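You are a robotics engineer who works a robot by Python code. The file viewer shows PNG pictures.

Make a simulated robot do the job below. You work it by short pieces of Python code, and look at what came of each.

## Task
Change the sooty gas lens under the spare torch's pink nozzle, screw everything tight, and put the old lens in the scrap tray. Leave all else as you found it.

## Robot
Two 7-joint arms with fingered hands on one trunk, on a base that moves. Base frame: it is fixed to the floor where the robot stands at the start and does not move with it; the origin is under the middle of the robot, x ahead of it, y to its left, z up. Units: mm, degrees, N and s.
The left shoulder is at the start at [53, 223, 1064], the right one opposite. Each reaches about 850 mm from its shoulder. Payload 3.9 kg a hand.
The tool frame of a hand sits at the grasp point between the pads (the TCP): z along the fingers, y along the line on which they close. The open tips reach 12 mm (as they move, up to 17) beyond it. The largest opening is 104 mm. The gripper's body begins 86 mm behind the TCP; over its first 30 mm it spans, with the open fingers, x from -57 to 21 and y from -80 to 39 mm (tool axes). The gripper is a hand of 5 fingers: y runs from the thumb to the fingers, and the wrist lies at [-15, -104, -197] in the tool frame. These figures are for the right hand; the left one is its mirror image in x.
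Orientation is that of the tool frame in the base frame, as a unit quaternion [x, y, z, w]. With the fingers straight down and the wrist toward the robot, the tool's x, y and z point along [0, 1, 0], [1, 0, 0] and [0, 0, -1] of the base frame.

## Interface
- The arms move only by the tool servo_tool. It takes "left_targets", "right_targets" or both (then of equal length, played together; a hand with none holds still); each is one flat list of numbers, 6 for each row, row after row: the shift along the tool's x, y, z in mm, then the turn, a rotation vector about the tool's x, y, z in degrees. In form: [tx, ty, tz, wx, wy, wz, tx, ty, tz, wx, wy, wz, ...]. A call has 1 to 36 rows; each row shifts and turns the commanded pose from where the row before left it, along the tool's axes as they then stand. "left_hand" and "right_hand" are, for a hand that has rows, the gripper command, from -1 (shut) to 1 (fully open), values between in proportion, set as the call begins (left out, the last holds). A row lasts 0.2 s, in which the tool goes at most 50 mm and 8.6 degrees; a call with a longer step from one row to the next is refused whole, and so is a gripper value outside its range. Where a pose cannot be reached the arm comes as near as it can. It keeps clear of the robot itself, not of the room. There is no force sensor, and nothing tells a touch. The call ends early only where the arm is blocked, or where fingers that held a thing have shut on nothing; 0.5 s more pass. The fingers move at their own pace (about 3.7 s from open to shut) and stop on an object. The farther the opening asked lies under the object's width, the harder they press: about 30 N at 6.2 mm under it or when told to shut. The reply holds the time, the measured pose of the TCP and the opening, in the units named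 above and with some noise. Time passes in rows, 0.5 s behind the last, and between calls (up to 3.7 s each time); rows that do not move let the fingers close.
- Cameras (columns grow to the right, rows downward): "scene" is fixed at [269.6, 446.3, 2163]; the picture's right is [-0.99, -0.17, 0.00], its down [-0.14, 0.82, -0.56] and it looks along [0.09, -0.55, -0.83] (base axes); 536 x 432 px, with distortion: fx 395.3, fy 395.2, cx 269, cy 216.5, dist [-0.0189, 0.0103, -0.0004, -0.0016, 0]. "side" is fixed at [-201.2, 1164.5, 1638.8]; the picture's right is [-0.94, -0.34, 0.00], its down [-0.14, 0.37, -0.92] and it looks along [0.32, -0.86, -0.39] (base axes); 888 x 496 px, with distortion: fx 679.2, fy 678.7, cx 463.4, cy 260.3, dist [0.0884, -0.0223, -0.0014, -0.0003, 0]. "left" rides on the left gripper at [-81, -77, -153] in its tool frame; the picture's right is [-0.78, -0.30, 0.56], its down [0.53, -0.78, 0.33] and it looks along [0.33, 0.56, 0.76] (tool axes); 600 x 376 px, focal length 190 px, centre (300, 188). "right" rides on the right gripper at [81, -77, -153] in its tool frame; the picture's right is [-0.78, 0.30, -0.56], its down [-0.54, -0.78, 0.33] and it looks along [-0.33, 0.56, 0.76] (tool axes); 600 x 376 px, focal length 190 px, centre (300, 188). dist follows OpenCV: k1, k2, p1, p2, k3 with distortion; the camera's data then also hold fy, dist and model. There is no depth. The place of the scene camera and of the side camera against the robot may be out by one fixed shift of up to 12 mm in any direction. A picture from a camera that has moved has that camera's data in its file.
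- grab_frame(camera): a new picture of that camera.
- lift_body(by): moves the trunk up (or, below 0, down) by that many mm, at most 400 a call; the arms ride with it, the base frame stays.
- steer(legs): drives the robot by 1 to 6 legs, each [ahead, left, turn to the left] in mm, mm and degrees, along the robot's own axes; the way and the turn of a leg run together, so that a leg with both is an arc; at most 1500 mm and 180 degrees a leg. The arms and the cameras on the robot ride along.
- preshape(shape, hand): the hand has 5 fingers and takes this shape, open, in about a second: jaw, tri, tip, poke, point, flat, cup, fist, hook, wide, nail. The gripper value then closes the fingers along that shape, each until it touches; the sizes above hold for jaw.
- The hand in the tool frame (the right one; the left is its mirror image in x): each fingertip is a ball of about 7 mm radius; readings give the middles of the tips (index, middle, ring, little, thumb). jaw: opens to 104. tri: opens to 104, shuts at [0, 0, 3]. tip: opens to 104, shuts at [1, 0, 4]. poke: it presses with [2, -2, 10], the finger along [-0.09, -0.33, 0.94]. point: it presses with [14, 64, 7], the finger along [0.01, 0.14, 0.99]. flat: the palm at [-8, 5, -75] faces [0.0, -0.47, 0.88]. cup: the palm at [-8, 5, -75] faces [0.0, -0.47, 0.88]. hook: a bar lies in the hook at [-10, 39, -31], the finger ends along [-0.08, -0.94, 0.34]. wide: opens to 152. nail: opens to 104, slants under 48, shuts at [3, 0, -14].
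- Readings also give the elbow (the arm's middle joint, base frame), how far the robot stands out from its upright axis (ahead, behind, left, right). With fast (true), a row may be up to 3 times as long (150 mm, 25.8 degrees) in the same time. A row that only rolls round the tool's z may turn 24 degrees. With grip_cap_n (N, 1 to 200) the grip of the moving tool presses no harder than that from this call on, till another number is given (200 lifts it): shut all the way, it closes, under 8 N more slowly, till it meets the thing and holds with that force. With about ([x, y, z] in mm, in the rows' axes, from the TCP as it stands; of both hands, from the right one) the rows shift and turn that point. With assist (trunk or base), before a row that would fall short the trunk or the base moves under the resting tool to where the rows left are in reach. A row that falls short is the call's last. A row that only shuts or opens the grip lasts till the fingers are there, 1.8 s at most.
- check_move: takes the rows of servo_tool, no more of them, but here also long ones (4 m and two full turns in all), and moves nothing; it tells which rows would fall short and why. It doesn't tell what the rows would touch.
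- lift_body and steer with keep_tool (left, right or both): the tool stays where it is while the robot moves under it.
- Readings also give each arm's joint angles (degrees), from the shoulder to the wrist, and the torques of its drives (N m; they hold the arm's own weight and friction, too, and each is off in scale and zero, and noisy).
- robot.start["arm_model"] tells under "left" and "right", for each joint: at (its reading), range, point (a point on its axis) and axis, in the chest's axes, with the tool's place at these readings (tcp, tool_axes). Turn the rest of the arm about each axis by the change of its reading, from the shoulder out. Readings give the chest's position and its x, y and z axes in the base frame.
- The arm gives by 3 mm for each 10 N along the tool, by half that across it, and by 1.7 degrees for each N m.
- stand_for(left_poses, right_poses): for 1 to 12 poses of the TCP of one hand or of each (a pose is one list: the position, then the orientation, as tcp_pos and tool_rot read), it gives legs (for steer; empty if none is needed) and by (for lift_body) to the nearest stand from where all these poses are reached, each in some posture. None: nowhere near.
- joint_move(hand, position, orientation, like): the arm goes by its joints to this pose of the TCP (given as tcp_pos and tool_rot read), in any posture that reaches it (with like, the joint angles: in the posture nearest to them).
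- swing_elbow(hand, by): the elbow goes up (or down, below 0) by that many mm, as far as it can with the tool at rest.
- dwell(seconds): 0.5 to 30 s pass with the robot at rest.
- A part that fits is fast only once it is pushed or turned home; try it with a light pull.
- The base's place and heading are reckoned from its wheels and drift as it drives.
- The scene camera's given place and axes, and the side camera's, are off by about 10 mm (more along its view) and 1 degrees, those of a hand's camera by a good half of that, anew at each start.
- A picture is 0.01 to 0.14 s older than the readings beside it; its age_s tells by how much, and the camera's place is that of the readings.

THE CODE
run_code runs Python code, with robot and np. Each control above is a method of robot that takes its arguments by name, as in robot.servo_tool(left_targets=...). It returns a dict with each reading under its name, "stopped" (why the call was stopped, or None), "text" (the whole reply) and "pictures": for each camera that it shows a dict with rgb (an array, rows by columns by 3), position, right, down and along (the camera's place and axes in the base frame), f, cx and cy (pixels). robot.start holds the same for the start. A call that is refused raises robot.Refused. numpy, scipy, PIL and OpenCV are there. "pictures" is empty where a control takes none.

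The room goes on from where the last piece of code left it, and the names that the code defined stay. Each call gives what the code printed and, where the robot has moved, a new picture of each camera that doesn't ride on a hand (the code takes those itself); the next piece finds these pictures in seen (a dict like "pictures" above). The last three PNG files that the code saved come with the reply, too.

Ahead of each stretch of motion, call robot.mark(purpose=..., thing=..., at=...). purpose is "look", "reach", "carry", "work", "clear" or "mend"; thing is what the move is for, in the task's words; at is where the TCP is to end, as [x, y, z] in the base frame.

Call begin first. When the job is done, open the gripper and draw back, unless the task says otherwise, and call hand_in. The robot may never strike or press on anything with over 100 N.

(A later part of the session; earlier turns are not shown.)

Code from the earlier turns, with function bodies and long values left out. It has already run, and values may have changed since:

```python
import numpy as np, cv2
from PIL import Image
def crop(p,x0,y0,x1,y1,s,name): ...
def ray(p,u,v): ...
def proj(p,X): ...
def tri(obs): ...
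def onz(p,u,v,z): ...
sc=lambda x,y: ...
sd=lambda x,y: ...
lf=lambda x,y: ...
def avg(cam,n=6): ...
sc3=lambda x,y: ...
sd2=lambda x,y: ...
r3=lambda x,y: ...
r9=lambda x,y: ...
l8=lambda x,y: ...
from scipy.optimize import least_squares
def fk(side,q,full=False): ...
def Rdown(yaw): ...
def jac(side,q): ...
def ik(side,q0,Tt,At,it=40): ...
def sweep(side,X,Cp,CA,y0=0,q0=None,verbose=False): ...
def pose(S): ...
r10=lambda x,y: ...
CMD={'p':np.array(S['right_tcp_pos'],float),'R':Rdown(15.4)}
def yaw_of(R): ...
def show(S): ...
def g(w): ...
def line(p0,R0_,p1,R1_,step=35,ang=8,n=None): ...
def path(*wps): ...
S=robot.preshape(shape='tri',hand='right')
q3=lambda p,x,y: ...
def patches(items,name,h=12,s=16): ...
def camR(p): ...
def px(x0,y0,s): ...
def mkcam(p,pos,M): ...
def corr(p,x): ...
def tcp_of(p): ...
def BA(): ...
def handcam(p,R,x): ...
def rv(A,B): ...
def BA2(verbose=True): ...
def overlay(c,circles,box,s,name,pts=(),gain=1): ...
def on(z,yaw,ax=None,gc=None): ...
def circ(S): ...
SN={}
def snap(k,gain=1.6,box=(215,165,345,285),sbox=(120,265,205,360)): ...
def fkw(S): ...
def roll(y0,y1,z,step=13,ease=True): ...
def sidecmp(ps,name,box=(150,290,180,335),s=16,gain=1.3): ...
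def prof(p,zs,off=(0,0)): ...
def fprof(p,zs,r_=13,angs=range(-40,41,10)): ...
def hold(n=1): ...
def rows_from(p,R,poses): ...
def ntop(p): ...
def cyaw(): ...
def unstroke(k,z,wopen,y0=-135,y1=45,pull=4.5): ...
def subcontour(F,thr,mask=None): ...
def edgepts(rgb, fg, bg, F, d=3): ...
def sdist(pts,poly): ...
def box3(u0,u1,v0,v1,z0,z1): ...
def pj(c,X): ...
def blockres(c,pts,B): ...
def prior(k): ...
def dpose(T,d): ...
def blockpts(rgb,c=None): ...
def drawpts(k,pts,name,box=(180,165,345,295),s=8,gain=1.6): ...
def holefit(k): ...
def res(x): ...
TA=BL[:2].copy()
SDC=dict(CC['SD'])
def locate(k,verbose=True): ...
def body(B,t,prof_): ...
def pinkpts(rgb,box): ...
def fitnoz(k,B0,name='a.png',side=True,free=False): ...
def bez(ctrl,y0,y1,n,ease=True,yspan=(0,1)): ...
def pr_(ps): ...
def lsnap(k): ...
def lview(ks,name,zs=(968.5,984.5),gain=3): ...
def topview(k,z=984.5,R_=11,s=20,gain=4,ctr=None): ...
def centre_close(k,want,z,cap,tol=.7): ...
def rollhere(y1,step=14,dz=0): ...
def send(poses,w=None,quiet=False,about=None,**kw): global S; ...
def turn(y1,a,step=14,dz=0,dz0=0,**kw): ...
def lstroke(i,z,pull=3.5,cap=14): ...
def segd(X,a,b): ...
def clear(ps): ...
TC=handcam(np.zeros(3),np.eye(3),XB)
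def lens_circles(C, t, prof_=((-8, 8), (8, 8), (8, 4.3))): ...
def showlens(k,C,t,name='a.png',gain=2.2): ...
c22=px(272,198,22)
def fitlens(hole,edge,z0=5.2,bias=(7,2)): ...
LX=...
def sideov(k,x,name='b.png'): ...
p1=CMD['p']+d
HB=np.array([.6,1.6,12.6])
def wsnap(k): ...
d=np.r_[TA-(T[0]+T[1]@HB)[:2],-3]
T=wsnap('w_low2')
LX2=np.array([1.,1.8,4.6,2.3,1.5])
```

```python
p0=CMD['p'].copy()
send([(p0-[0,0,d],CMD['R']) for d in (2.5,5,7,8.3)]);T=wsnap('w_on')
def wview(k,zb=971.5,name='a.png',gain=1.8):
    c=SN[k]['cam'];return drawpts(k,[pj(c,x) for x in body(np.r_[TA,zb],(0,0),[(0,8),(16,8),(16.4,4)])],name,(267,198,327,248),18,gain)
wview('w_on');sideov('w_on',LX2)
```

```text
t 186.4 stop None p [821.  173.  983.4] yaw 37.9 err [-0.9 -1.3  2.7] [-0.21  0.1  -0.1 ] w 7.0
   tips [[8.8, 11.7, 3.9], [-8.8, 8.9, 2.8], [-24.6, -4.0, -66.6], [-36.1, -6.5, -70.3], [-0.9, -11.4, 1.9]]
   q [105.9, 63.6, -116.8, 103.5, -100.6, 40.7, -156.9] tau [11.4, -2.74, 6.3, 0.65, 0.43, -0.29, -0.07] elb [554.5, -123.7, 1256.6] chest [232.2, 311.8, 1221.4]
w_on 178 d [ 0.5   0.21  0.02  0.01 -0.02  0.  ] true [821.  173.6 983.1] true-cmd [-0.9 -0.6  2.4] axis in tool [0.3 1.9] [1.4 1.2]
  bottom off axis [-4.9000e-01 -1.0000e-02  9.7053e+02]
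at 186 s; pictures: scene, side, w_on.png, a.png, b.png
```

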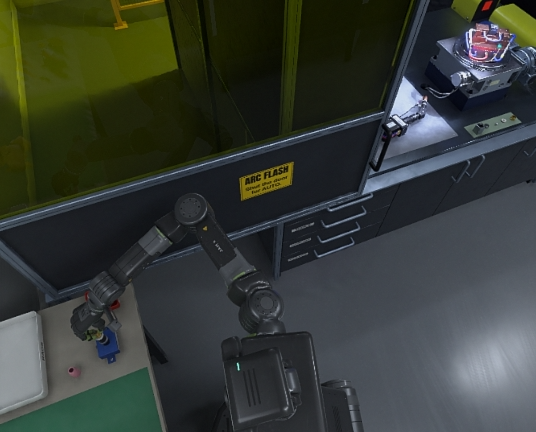

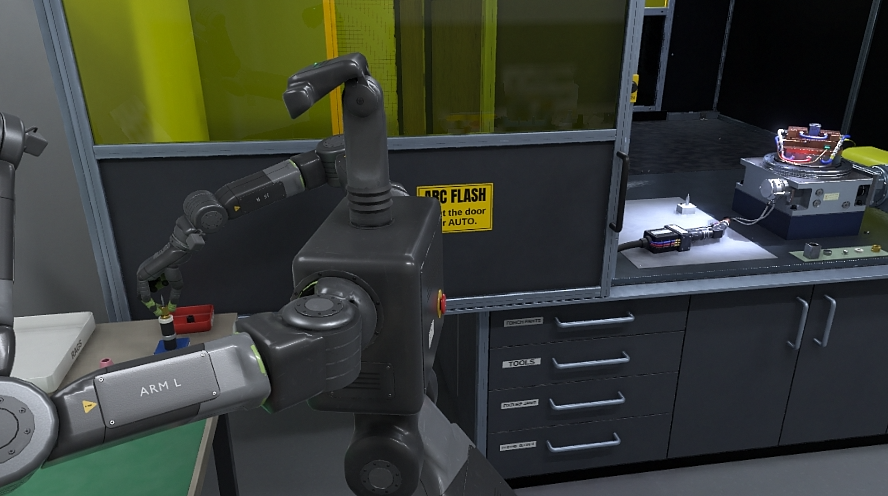

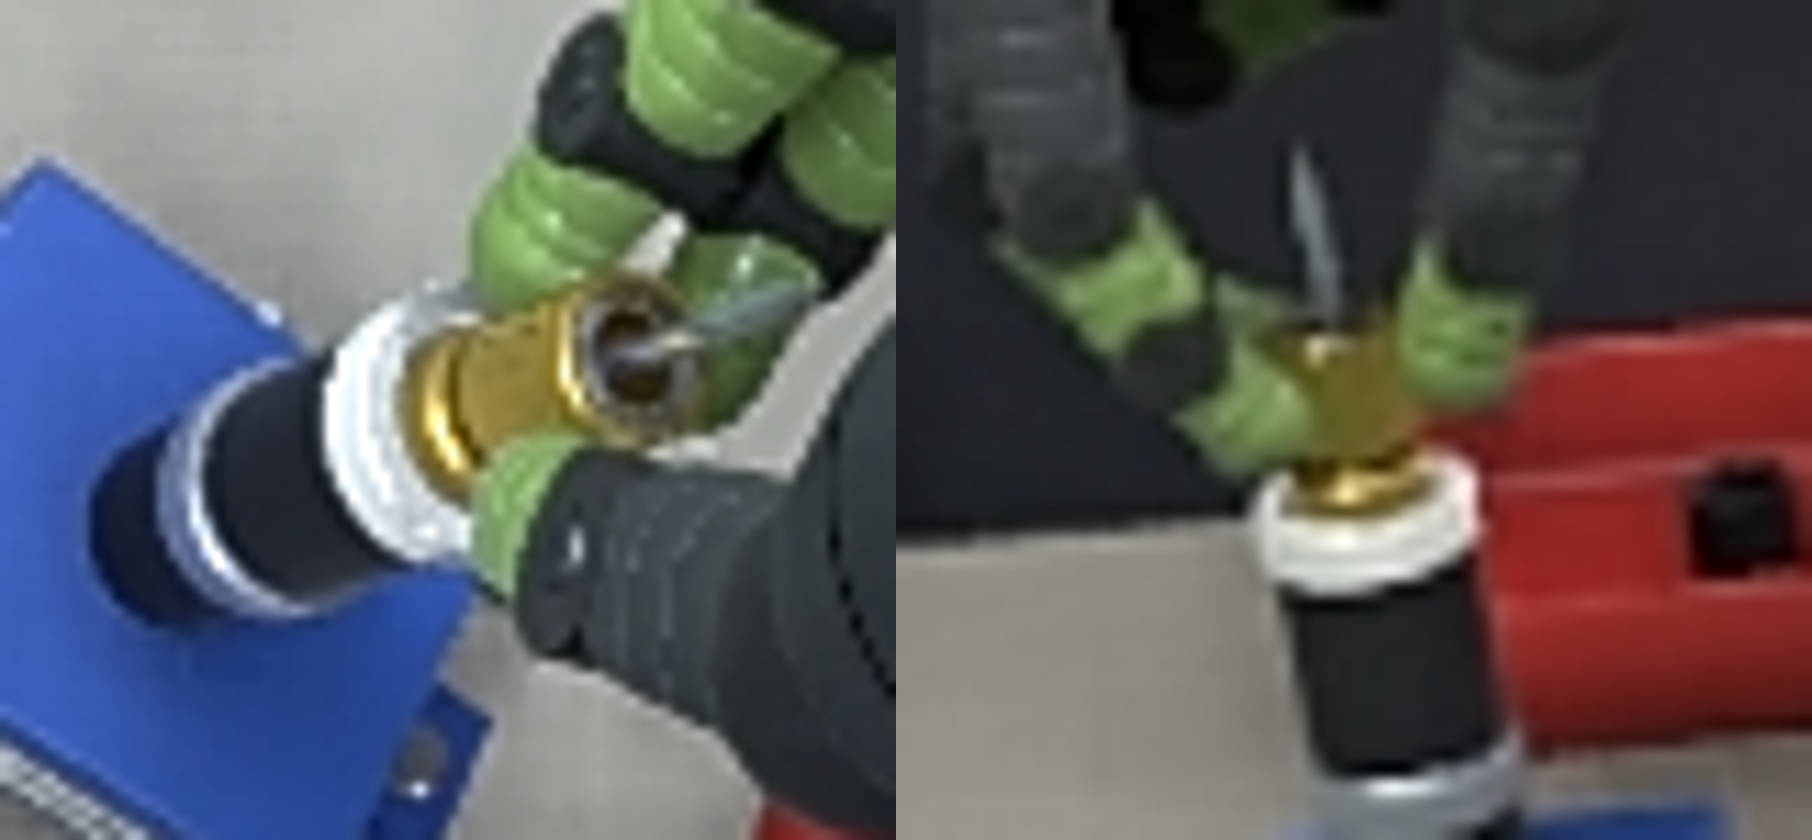

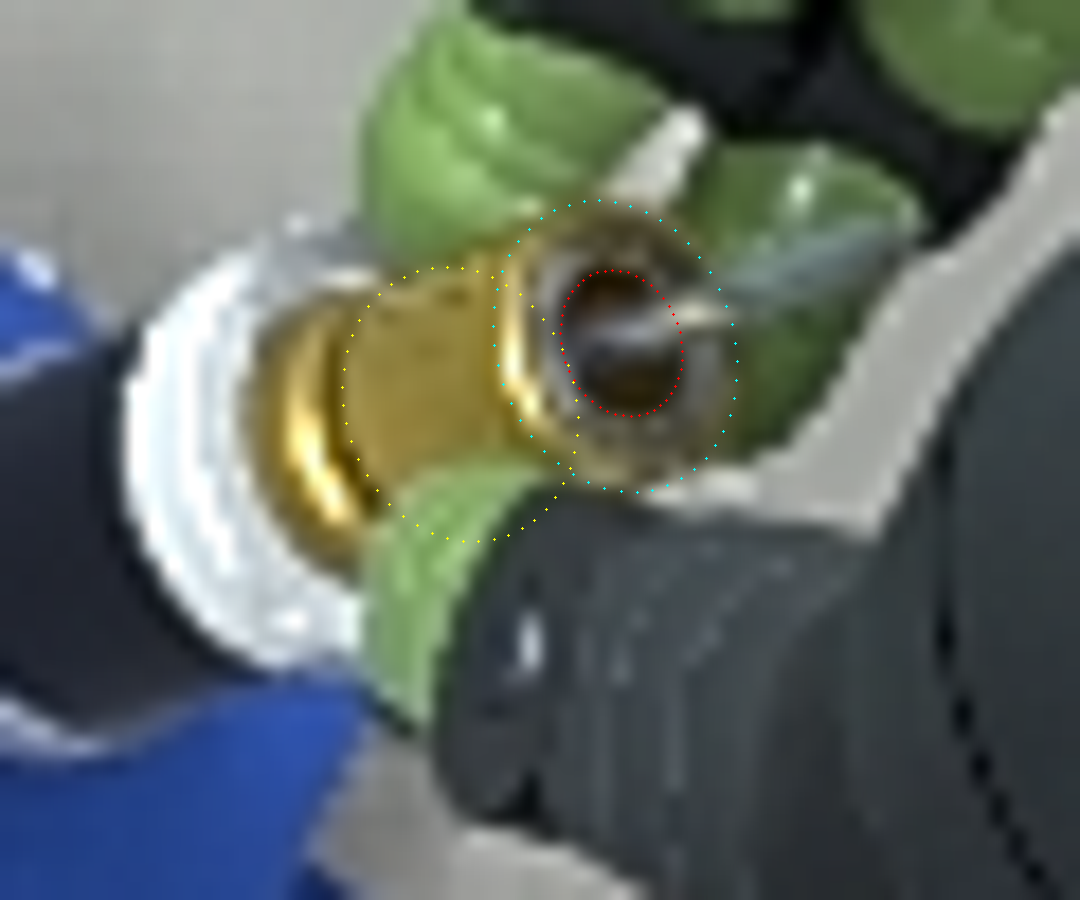

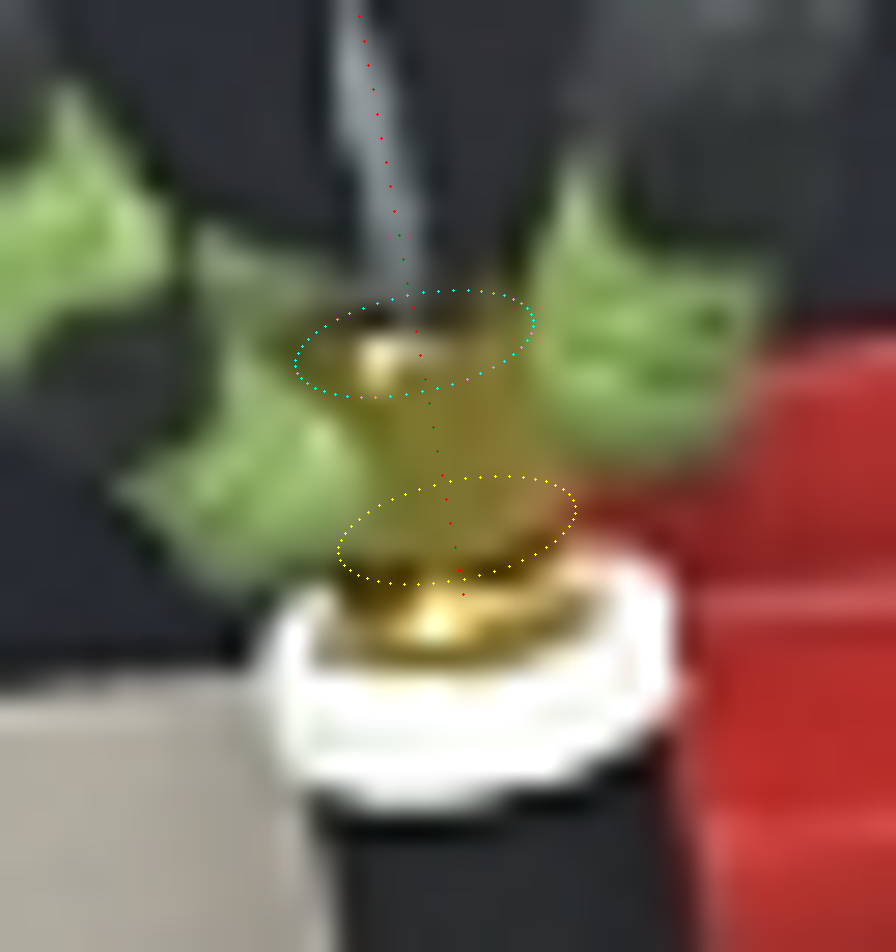

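```python
robot.mark(purpose='work',thing='new gas lens',at=[822.4,175.1,982])
turn(-138,[.3,1.7],12,dz0=np.array([.5,0,-.6]));T=wsnap('w_s1');wview('w_s1',971,gain=2.5)
ims=[topview(k,z,gain=g_) for k,z,g_ in (('w_on',987.9,2),('w_s1',987.4,3))]
Image.fromarray(np.hstack([cv2.circle(cv2.circle(i.copy(),(220,220),80,(0,255,255),1),(220,220),160,(0,255,255),1) for i in ims])).save('b.png')
```

```text
t 190.2 stop None p [822.7 178.2 983. ] yaw -137.9 err [-1.9  1.3  2.9] [-0.43  0.44  0.1 ] w 5.5
   tips [[9.2, 11.2, 4.0], [-8.8, 8.9, 2.8], [-24.6, -4.0, -66.6], [-36.1, -6.5, -70.3], [-0.8, -10.7, 3.2]]
   q [96.8, 23.5, -114.2, 52.2, -72.8, 114.0, -1.4] tau [18.21, 0.61, 4.0, -1.77, -0.31, 0.67, -0.02] elb [657.5, 80.3, 1245.2] chest [232.2, 312.7, 1221.2]
w_s1 215 d [-0.65 -0.38 -0.2  -0.    0.02  0.02] true [822.2 177.1 982.3] true-cmd [-2.4  0.2  2.2] axis in tool [1.6 1.3] [1.3 1.6]
  bottom off axis [-1.0200e+00  4.2000e-01  9.6974e+02]
at 190 s; pictures: scene, side, w_s1.png, a.png, b.png
```

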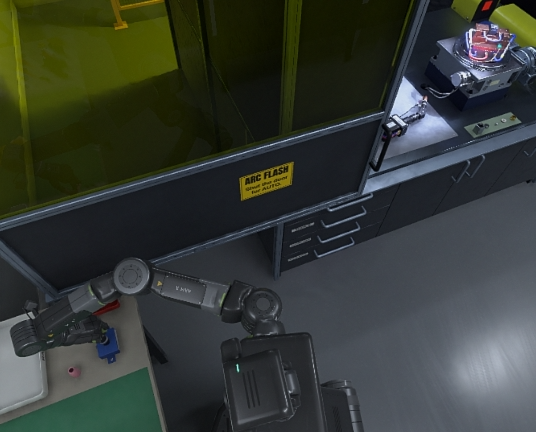

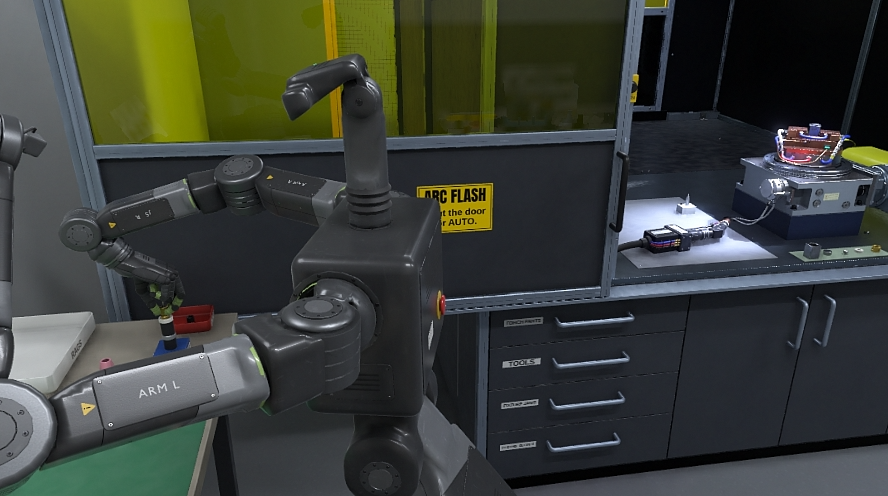

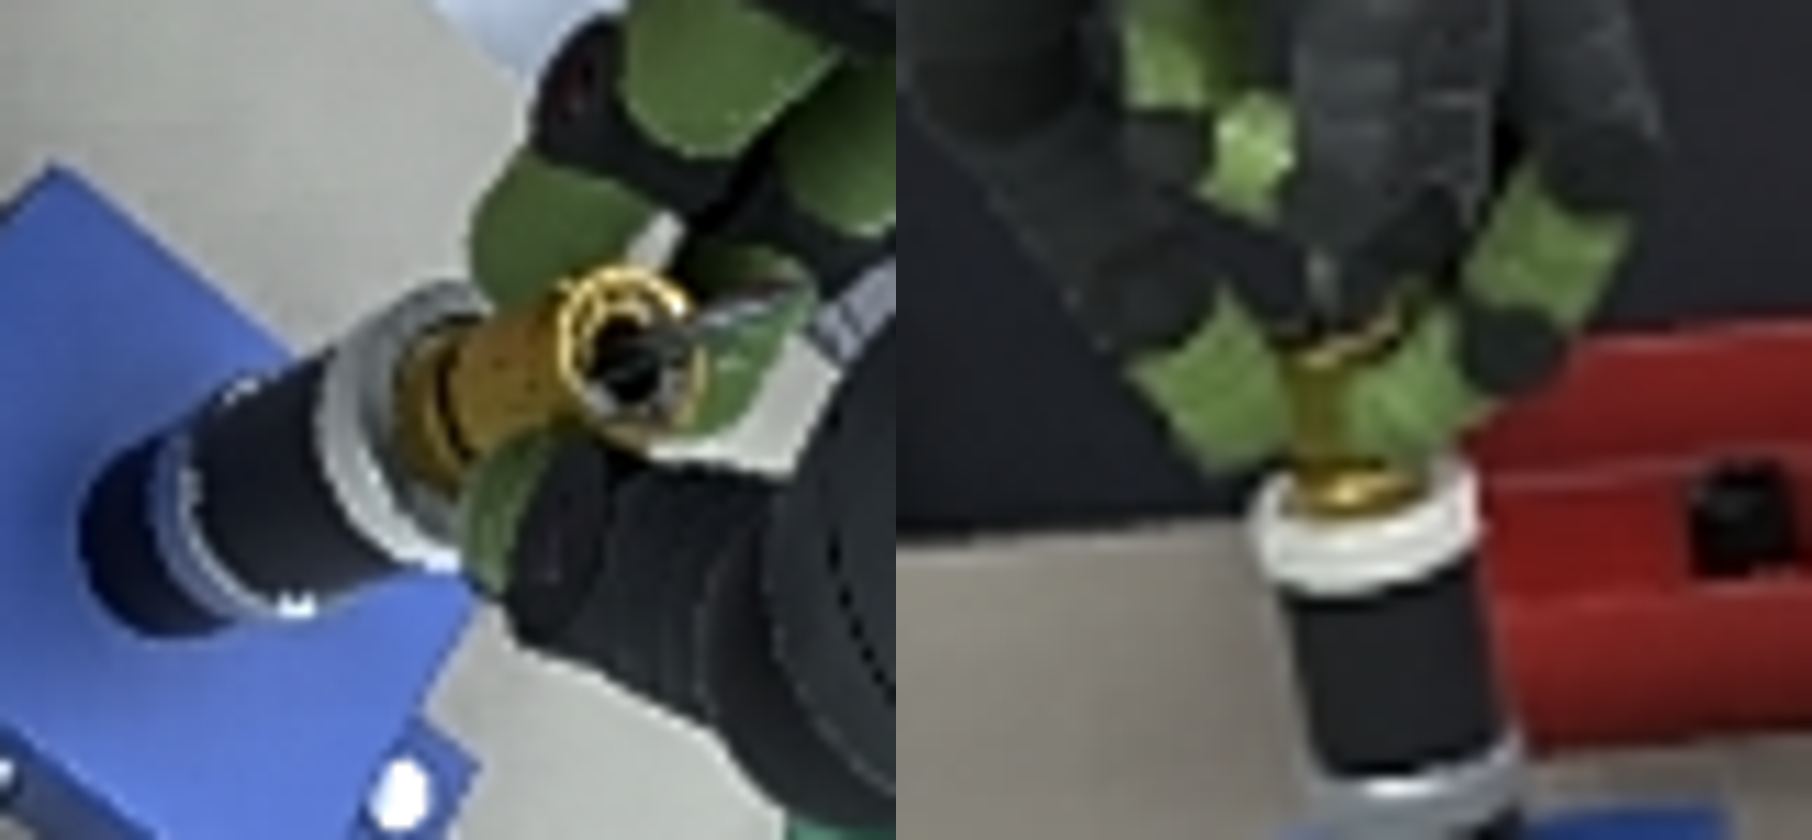

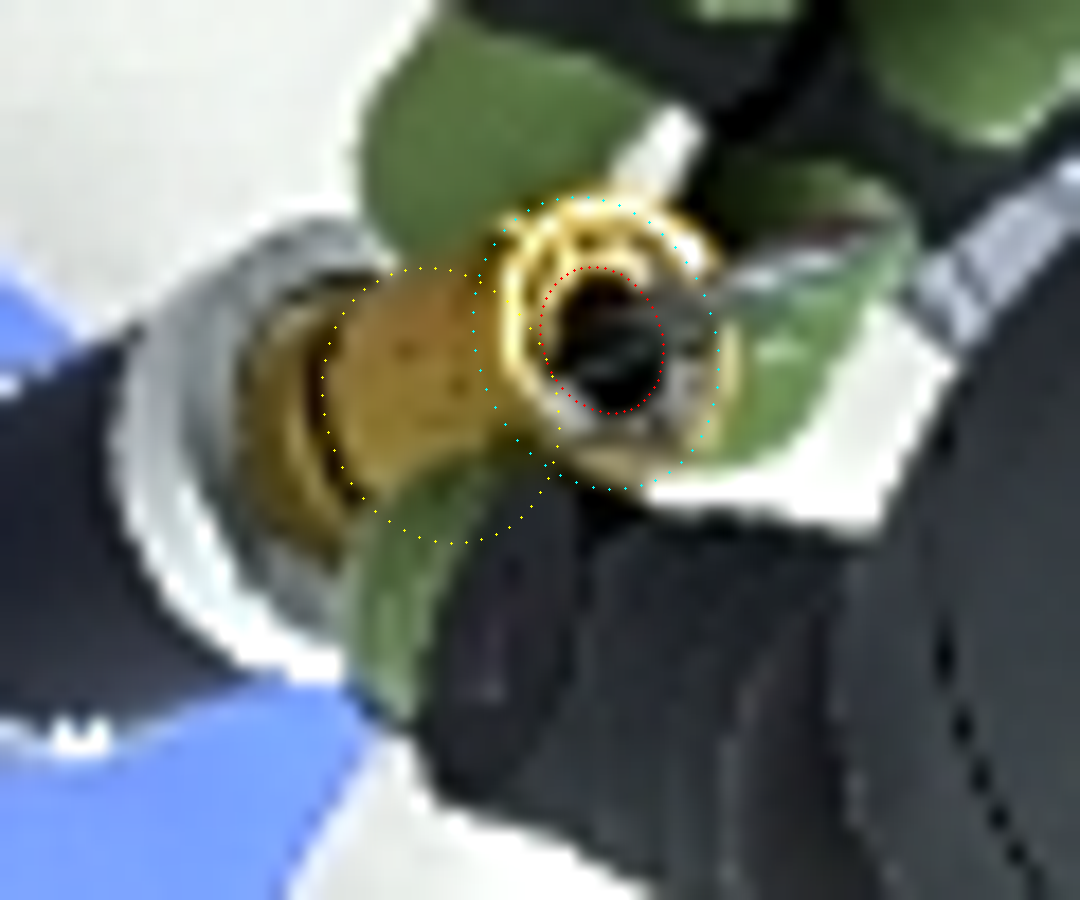

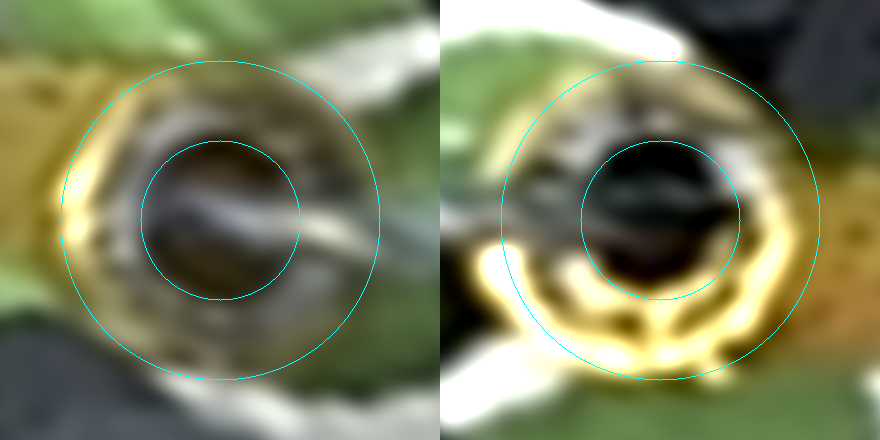

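```python
GT=[-.6,.6];ACT=np.array([824.0,176.0])
def tstroke(i,z,push=-1.0,pull=0,cap=12,GT=GT,y1=-138,step=15,tol=1.5):
    send(hold(),w=27,quiet=True);assert S['right_gripper_width']>21 and not S['stopped']
    turn(42,GT,20,dz0=np.r_[ACT,z-.8]-CMD['p']-CMD['R']@np.r_[GT,0],quiet=True);assert not S['stopped']
    centre_close('w_b%d'%i,GT,z,cap,tol=tol);assert not S['stopped']
    lsnap('w_g%d'%i)
    assert abs(S['right_fingertips'][4][0])<5
    if y1 is not None: turn(y1,GT,step,dz0=push,dz=pull);lsnap('w_s%d'%i)
def tv(ks,zs,name='b.png'):
    Image.fromarray(np.hstack([cv2.circle(cv2.circle(topview(k,z,gain=2.2).copy(),(220,220),80,(0,255,255),1),(220,220),160,(0,255,255),1) for k,z in zip(ks,zs)])).save(name)
tstroke(2,983,pull=3.5)
tv(['w_on','w_b2','w_s1','w_s2'],[987.9]*4)
Image.fromarray(np.hstack([wview(k,971.5,None,g_)[100:700,100:950] for k,g_ in (('w_b2',1.8),('w_s2',2.5))])).save('a.png')
```

```text
w_b2 156 d [-0.09  0.04  0.58 -0.01 -0.    0.01] true [821.3 175.6 983. ] true-cmd [-1.9 -0.5  0.8] axis in tool [-1.1  0.4] [-0.4 -0.4]
  correction [ 0.2 -0.5 -0. ]
  grip 197.8 5.9 [[9.5, 8.9, 4.1], [-9.2, 9.7, 4.2], [-0.3, -12.2, 2.6], [-25.3, -6.0, -65.0]] (array([-0.2,  0.6]), np.float64(12.8))
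w_g2 173 d [-0.06 -0.02  0.56 -0.01 -0.01  0.03] true [821.1 175.2 982.7] true-cmd [-2.  -0.9  0.5] axis in tool [-0.9  0.8] [-0.2  0.6]
t 201.4 stop None p [822.9 175.7 983.8] yaw -137.9 err [-1.9 -0.3 -0.9] [-0.27  0.24  0.1 ] w 6.3
   tips [[7.6, 8.3, 4.9], [-9.2, 9.7, 4.2], [-24.3, -4.8, -66.4], [-37.1, -5.6, -70.7], [1.0, -13.2, 2.9]]
   q [97.4, 23.7, -115.8, 53.0, -71.7, 112.8, -1.5] tau [19.72, -0.4, 4.09, -2.51, 0.23, 1.74, -0.04] elb [653.5, 81.0, 1251.3] chest [232.5, 313.4, 1225.5]
w_s2 217 d [-0.05 -0.2   0.17  0.    0.01  0.02] true [823.3 174.5 983.3] true-cmd [-1.5 -1.5 -1.4] axis in tool [-1.1  0.3] [-1.6 -0.6]
at 201 s; pictures: scene, side, w_s2.png, b.png, a.png
```

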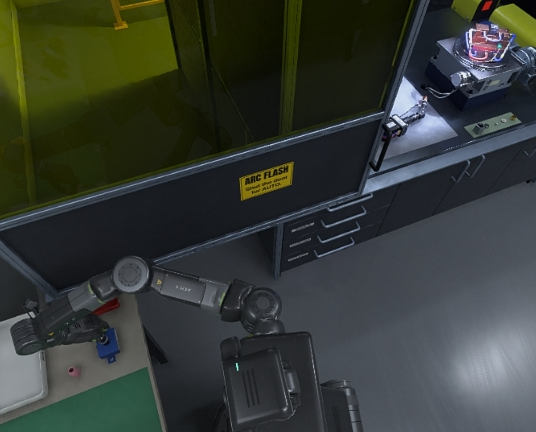

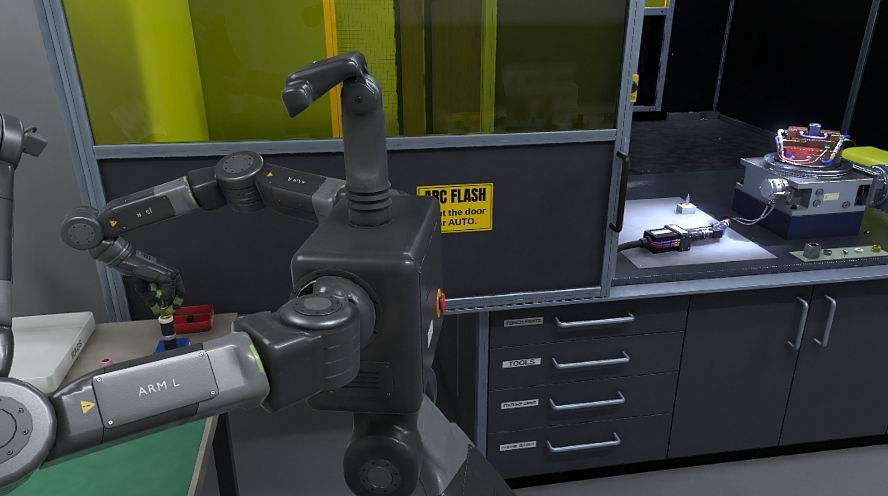

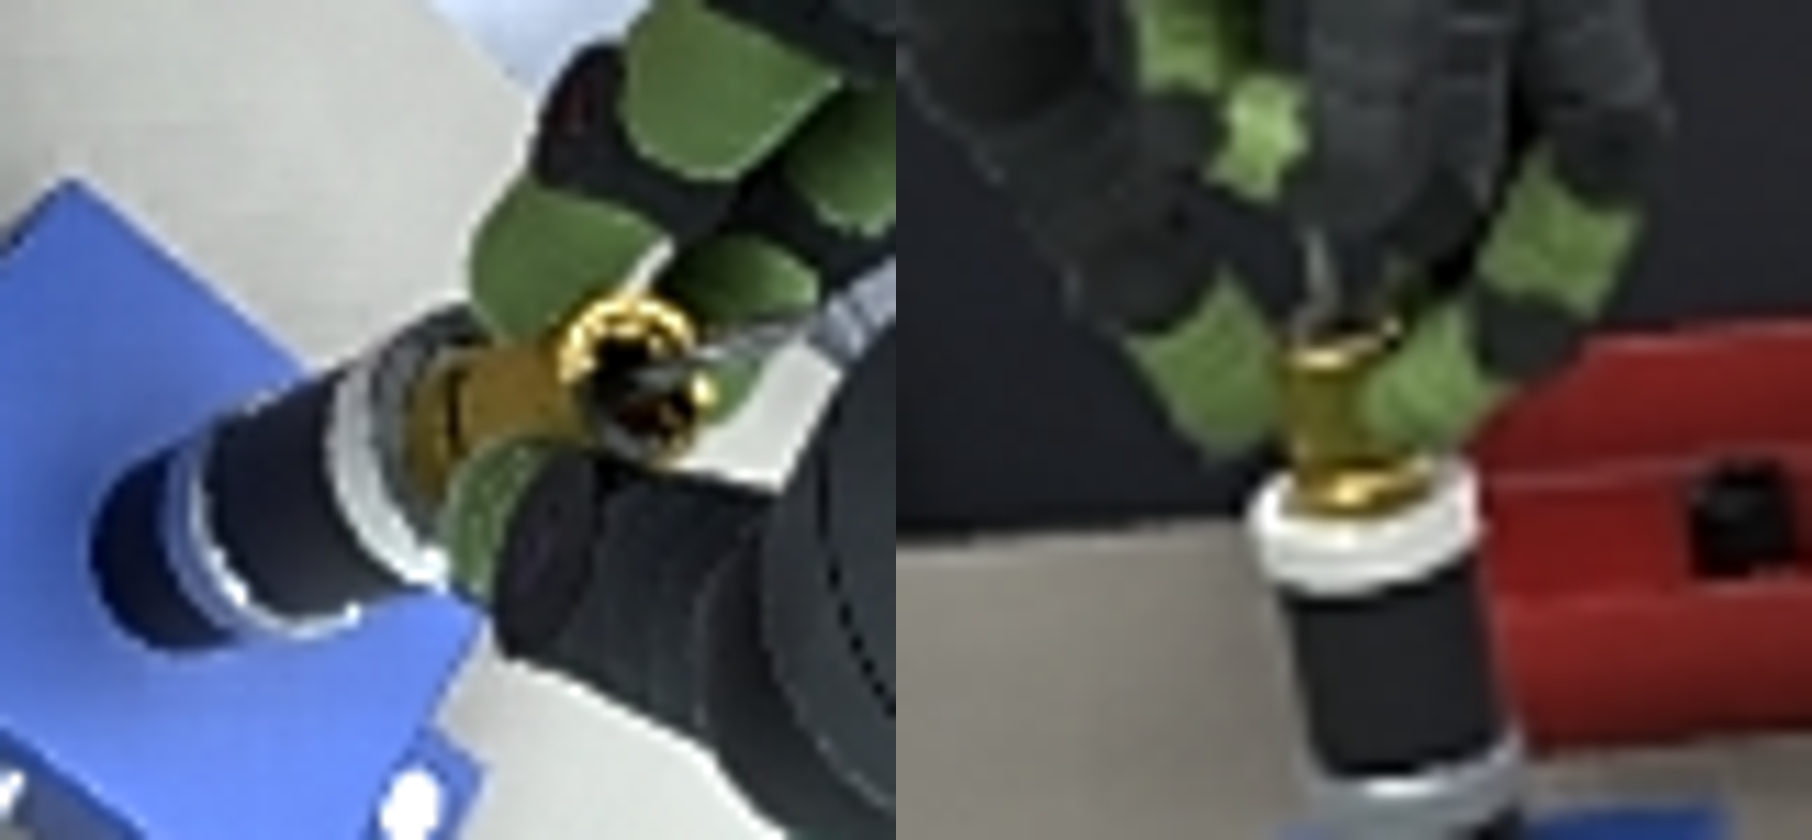

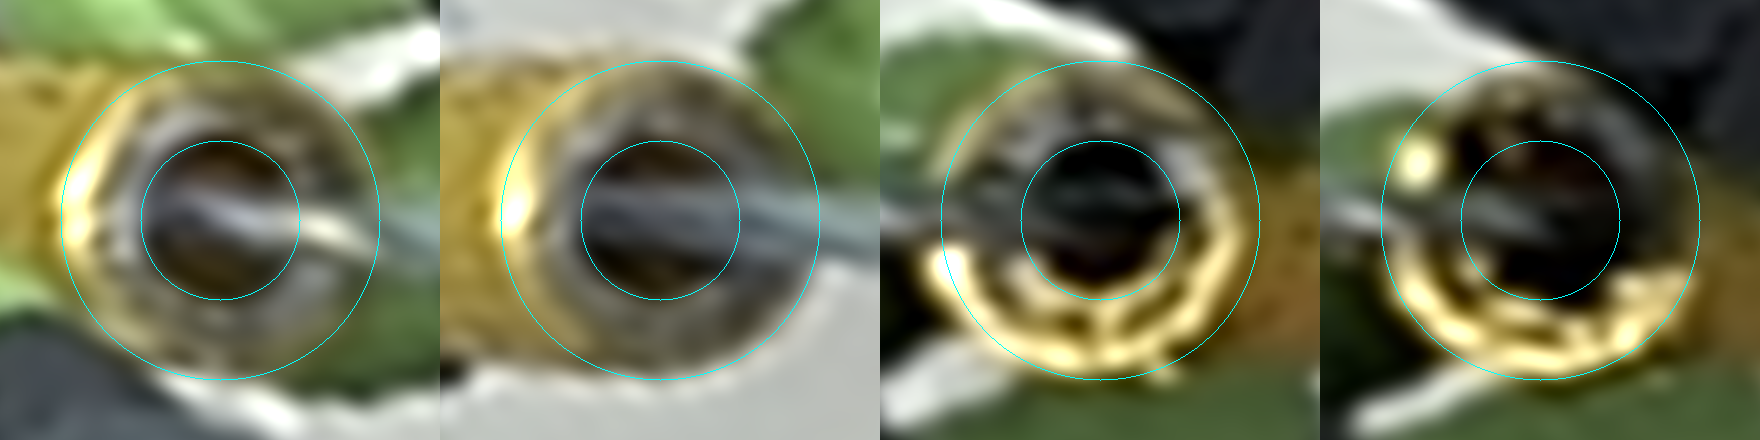

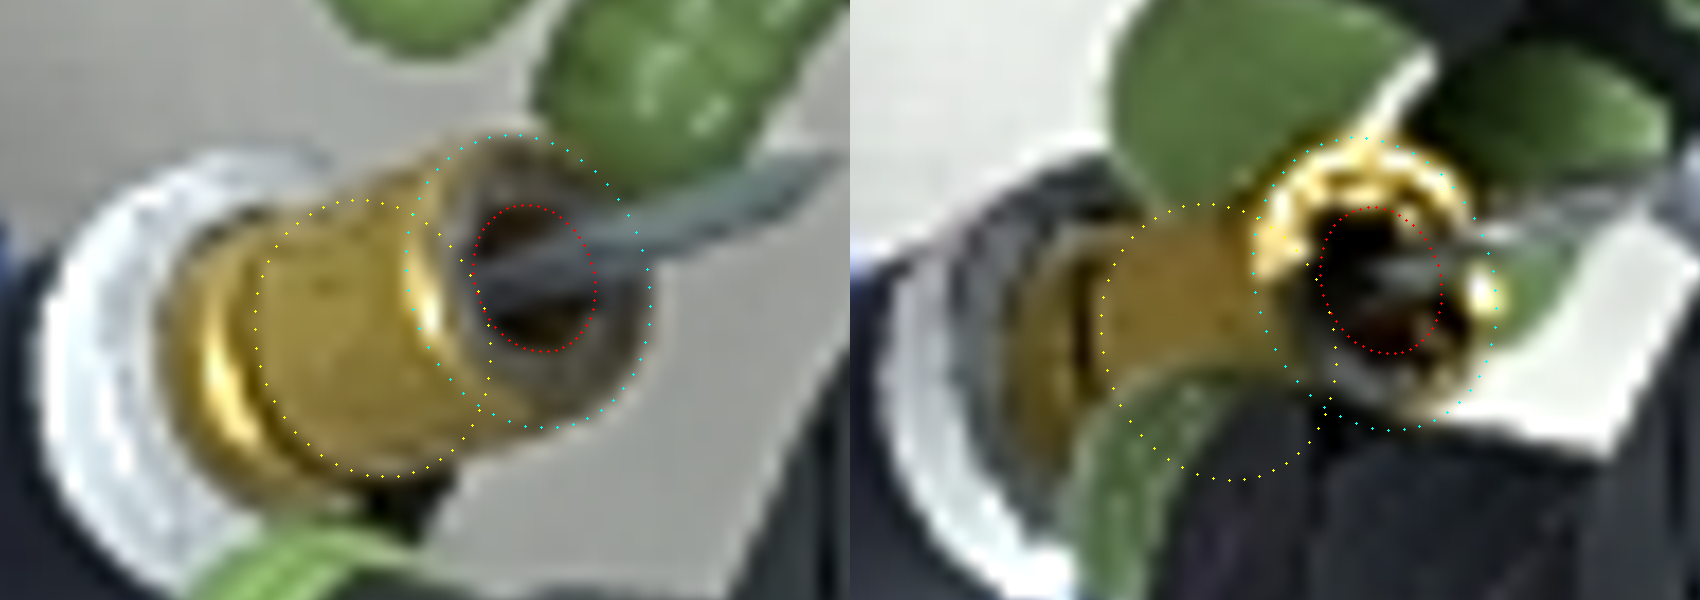

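```python
for i in (3,4,5):
    tstroke(i,982.6-.5*(i-2),push=-.5)
    if abs(S['right_fingertips'][4][0])>3.5 or S['stopped']: break
tv(['w_b2','w_b3','w_b4','w_b5'],[987.4,986.9,986.4,985.9])
Image.fromarray(np.hstack([wview(k,z,None,g_)[100:700,100:950] for k,z,g_ in (('w_b5',969.5,1.8),('w_s5',969,2.5))])).save('a.png')
```

```text
w_b3 164 d [-0.99 -0.06  0.02 -0.01  0.01  0.02] true [822.  174.9 981. ] true-cmd [-1.2 -1.1 -0.3] axis in tool [-0.1  0.4] [0.5 0.7]
  correction [-0.5  0.2  1.1]
  grip 208.9 5.0 [[9.9, 8.9, 4.3], [-8.6, 9.2, 3.6], [-0.1, -11.3, 2.9], [-25.2, -5.2, -64.8]] (array([0.5, 1. ]), np.float64(12.3))
w_g3 171 d [-1.01 -0.    0.19 -0.01  0.01  0.04] true [822.2 174.7 981. ] true-cmd [-1.  -1.4 -0.3] axis in tool [0.2 0.4] [0.5 1. ]
t 212.8 stop None p [823.2 175.9 980.9] yaw -137.9 err [-1.6 -0.1  0.1] [0.08 0.47 0.1 ] w 5.4
   tips [[9.1, 9.8, 5.4], [-10.4, 9.4, 4.7], [-25.0, -4.1, -65.5], [-36.8, -4.8, -70.9], [0.8, -11.8, 3.1]]
   q [97.3, 23.4, -116.5, 52.4, -71.2, 112.4, -2.1] tau [19.42, 1.42, 4.09, -3.03, -0.68, 1.13, 0.07] elb [654.6, 77.6, 1248.6] chest [230.9, 314.6, 1224.0]
w_s3 219 d [-0.76 -0.91  0.27  0.    0.02  0.05] true [822.8 175.4 980.5] true-cmd [-2.1 -0.6 -0.3] axis in tool [-0.1  0.5] [-0.5  1.1]
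w_b4 160 d [-0.67 -0.4   0.3  -0.02  0.01 -0.  ] true [821.  176.9 981.9] true-cmd [-2.1  0.8  1.1] axis in tool [-2.2 -0.2] [-0.6  0.5]
  correction [ 0.5 -1.8 -0.3]
  grip 219.7 7.5 [[9.8, 9.7, 4.3], [-8.8, 10.8, 4.4], [-0.3, -11.5, 3.7], [-24.7, -7.2, -61.6]] (array([-0. ,  1.4]), np.float64(12.9))
w_g4 182 d [-0.02 -0.23  0.19 -0.02 -0.    0.01] true [820.8 175.2 980.6] true-cmd [-2.8  0.9  0.1] axis in tool [-1.1  1.1] [-0.   1.4]
t 223.2 stop None p [823.8 174.9 980.5] yaw -138.0 err [-1.5  0.7  0.5] [-0.06  0.15 -0.01] w 6.6
   tips [[9.8, 7.7, 4.2], [-9.6, 11.5, 2.6], [-24.9, -4.1, -64.6], [-36.3, -5.7, -70.2], [-0.9, -12.6, 3.0]]
   q [98.4, 23.2, -118.9, 52.7, -69.3, 111.4, -2.1] tau [17.98, -0.06, 3.59, -2.19, 0.16, 1.54, 0.0] elb [652.7, 80.5, 1254.0] chest [232.5, 314.3, 1222.0]
w_s4 221 d [ 0.06 -0.31 -0.12 -0.    0.    0.02] true [823.6 174.  980.1] true-cmd [-1.7 -0.2  0.1] axis in tool [-1.6  0.2] [-1.6  0.8]
w_b5 157 d [-0.45  0.16  0.2  -0.    0.01  0.02] true [822.2 174.9 980.9] true-cmd [-0.9 -1.2  0.6] axis in tool [0.1 0.2] [1.  0.4]
  correction [-0.7  0.2  0.2]
  grip 229.1 6.2 [[9.4, 9.5, 3.7], [-8.6, 9.9, 4.0], [-0.3, -12.2, 2.9], [-24.6, -7.3, -60.1]] (array([0.2, 0.6]), np.float64(12.8))
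w_g5 175 d [-0.29  0.32  0.13 -0.    0.    0.02] true [821.7 175.  980.5] true-cmd [-1.5 -1.1  0.2] axis in tool [-0.4  0.5] [0.2 0.6]
t 232.2 stop None p [823.3 174.6 981.2] yaw -137.8 err [-1.5 -1.4  1.4] [-0.37  0.29  0.2 ] w 7.5
   tips [[9.4, 9.5, 3.7], [-8.6, 9.9, 4.0], [-25.2, -4.6, -65.4], [-37.3, -6.1, -69.5], [-0.3, -12.2, 2.9]]
   q [97.8, 23.3, -117.3, 52.9, -70.8, 112.3, -1.8] tau [18.79, -0.02, 4.68, -1.71, 0.34, 1.71, -0.05] elb [651.0, 79.5, 1252.0] chest [232.6, 313.7, 1222.1]
w_s5 229 d [ 0.39  0.32 -0.13  0.03  0.01  0.14] true [823.2 174.9 980.3] true-cmd [-1.7 -1.1  0.5] axis in tool [-0.7  0.5] [0.2 0.6]
at 232 s; pictures: scene, side, w_s5.png, b.png, a.png
```

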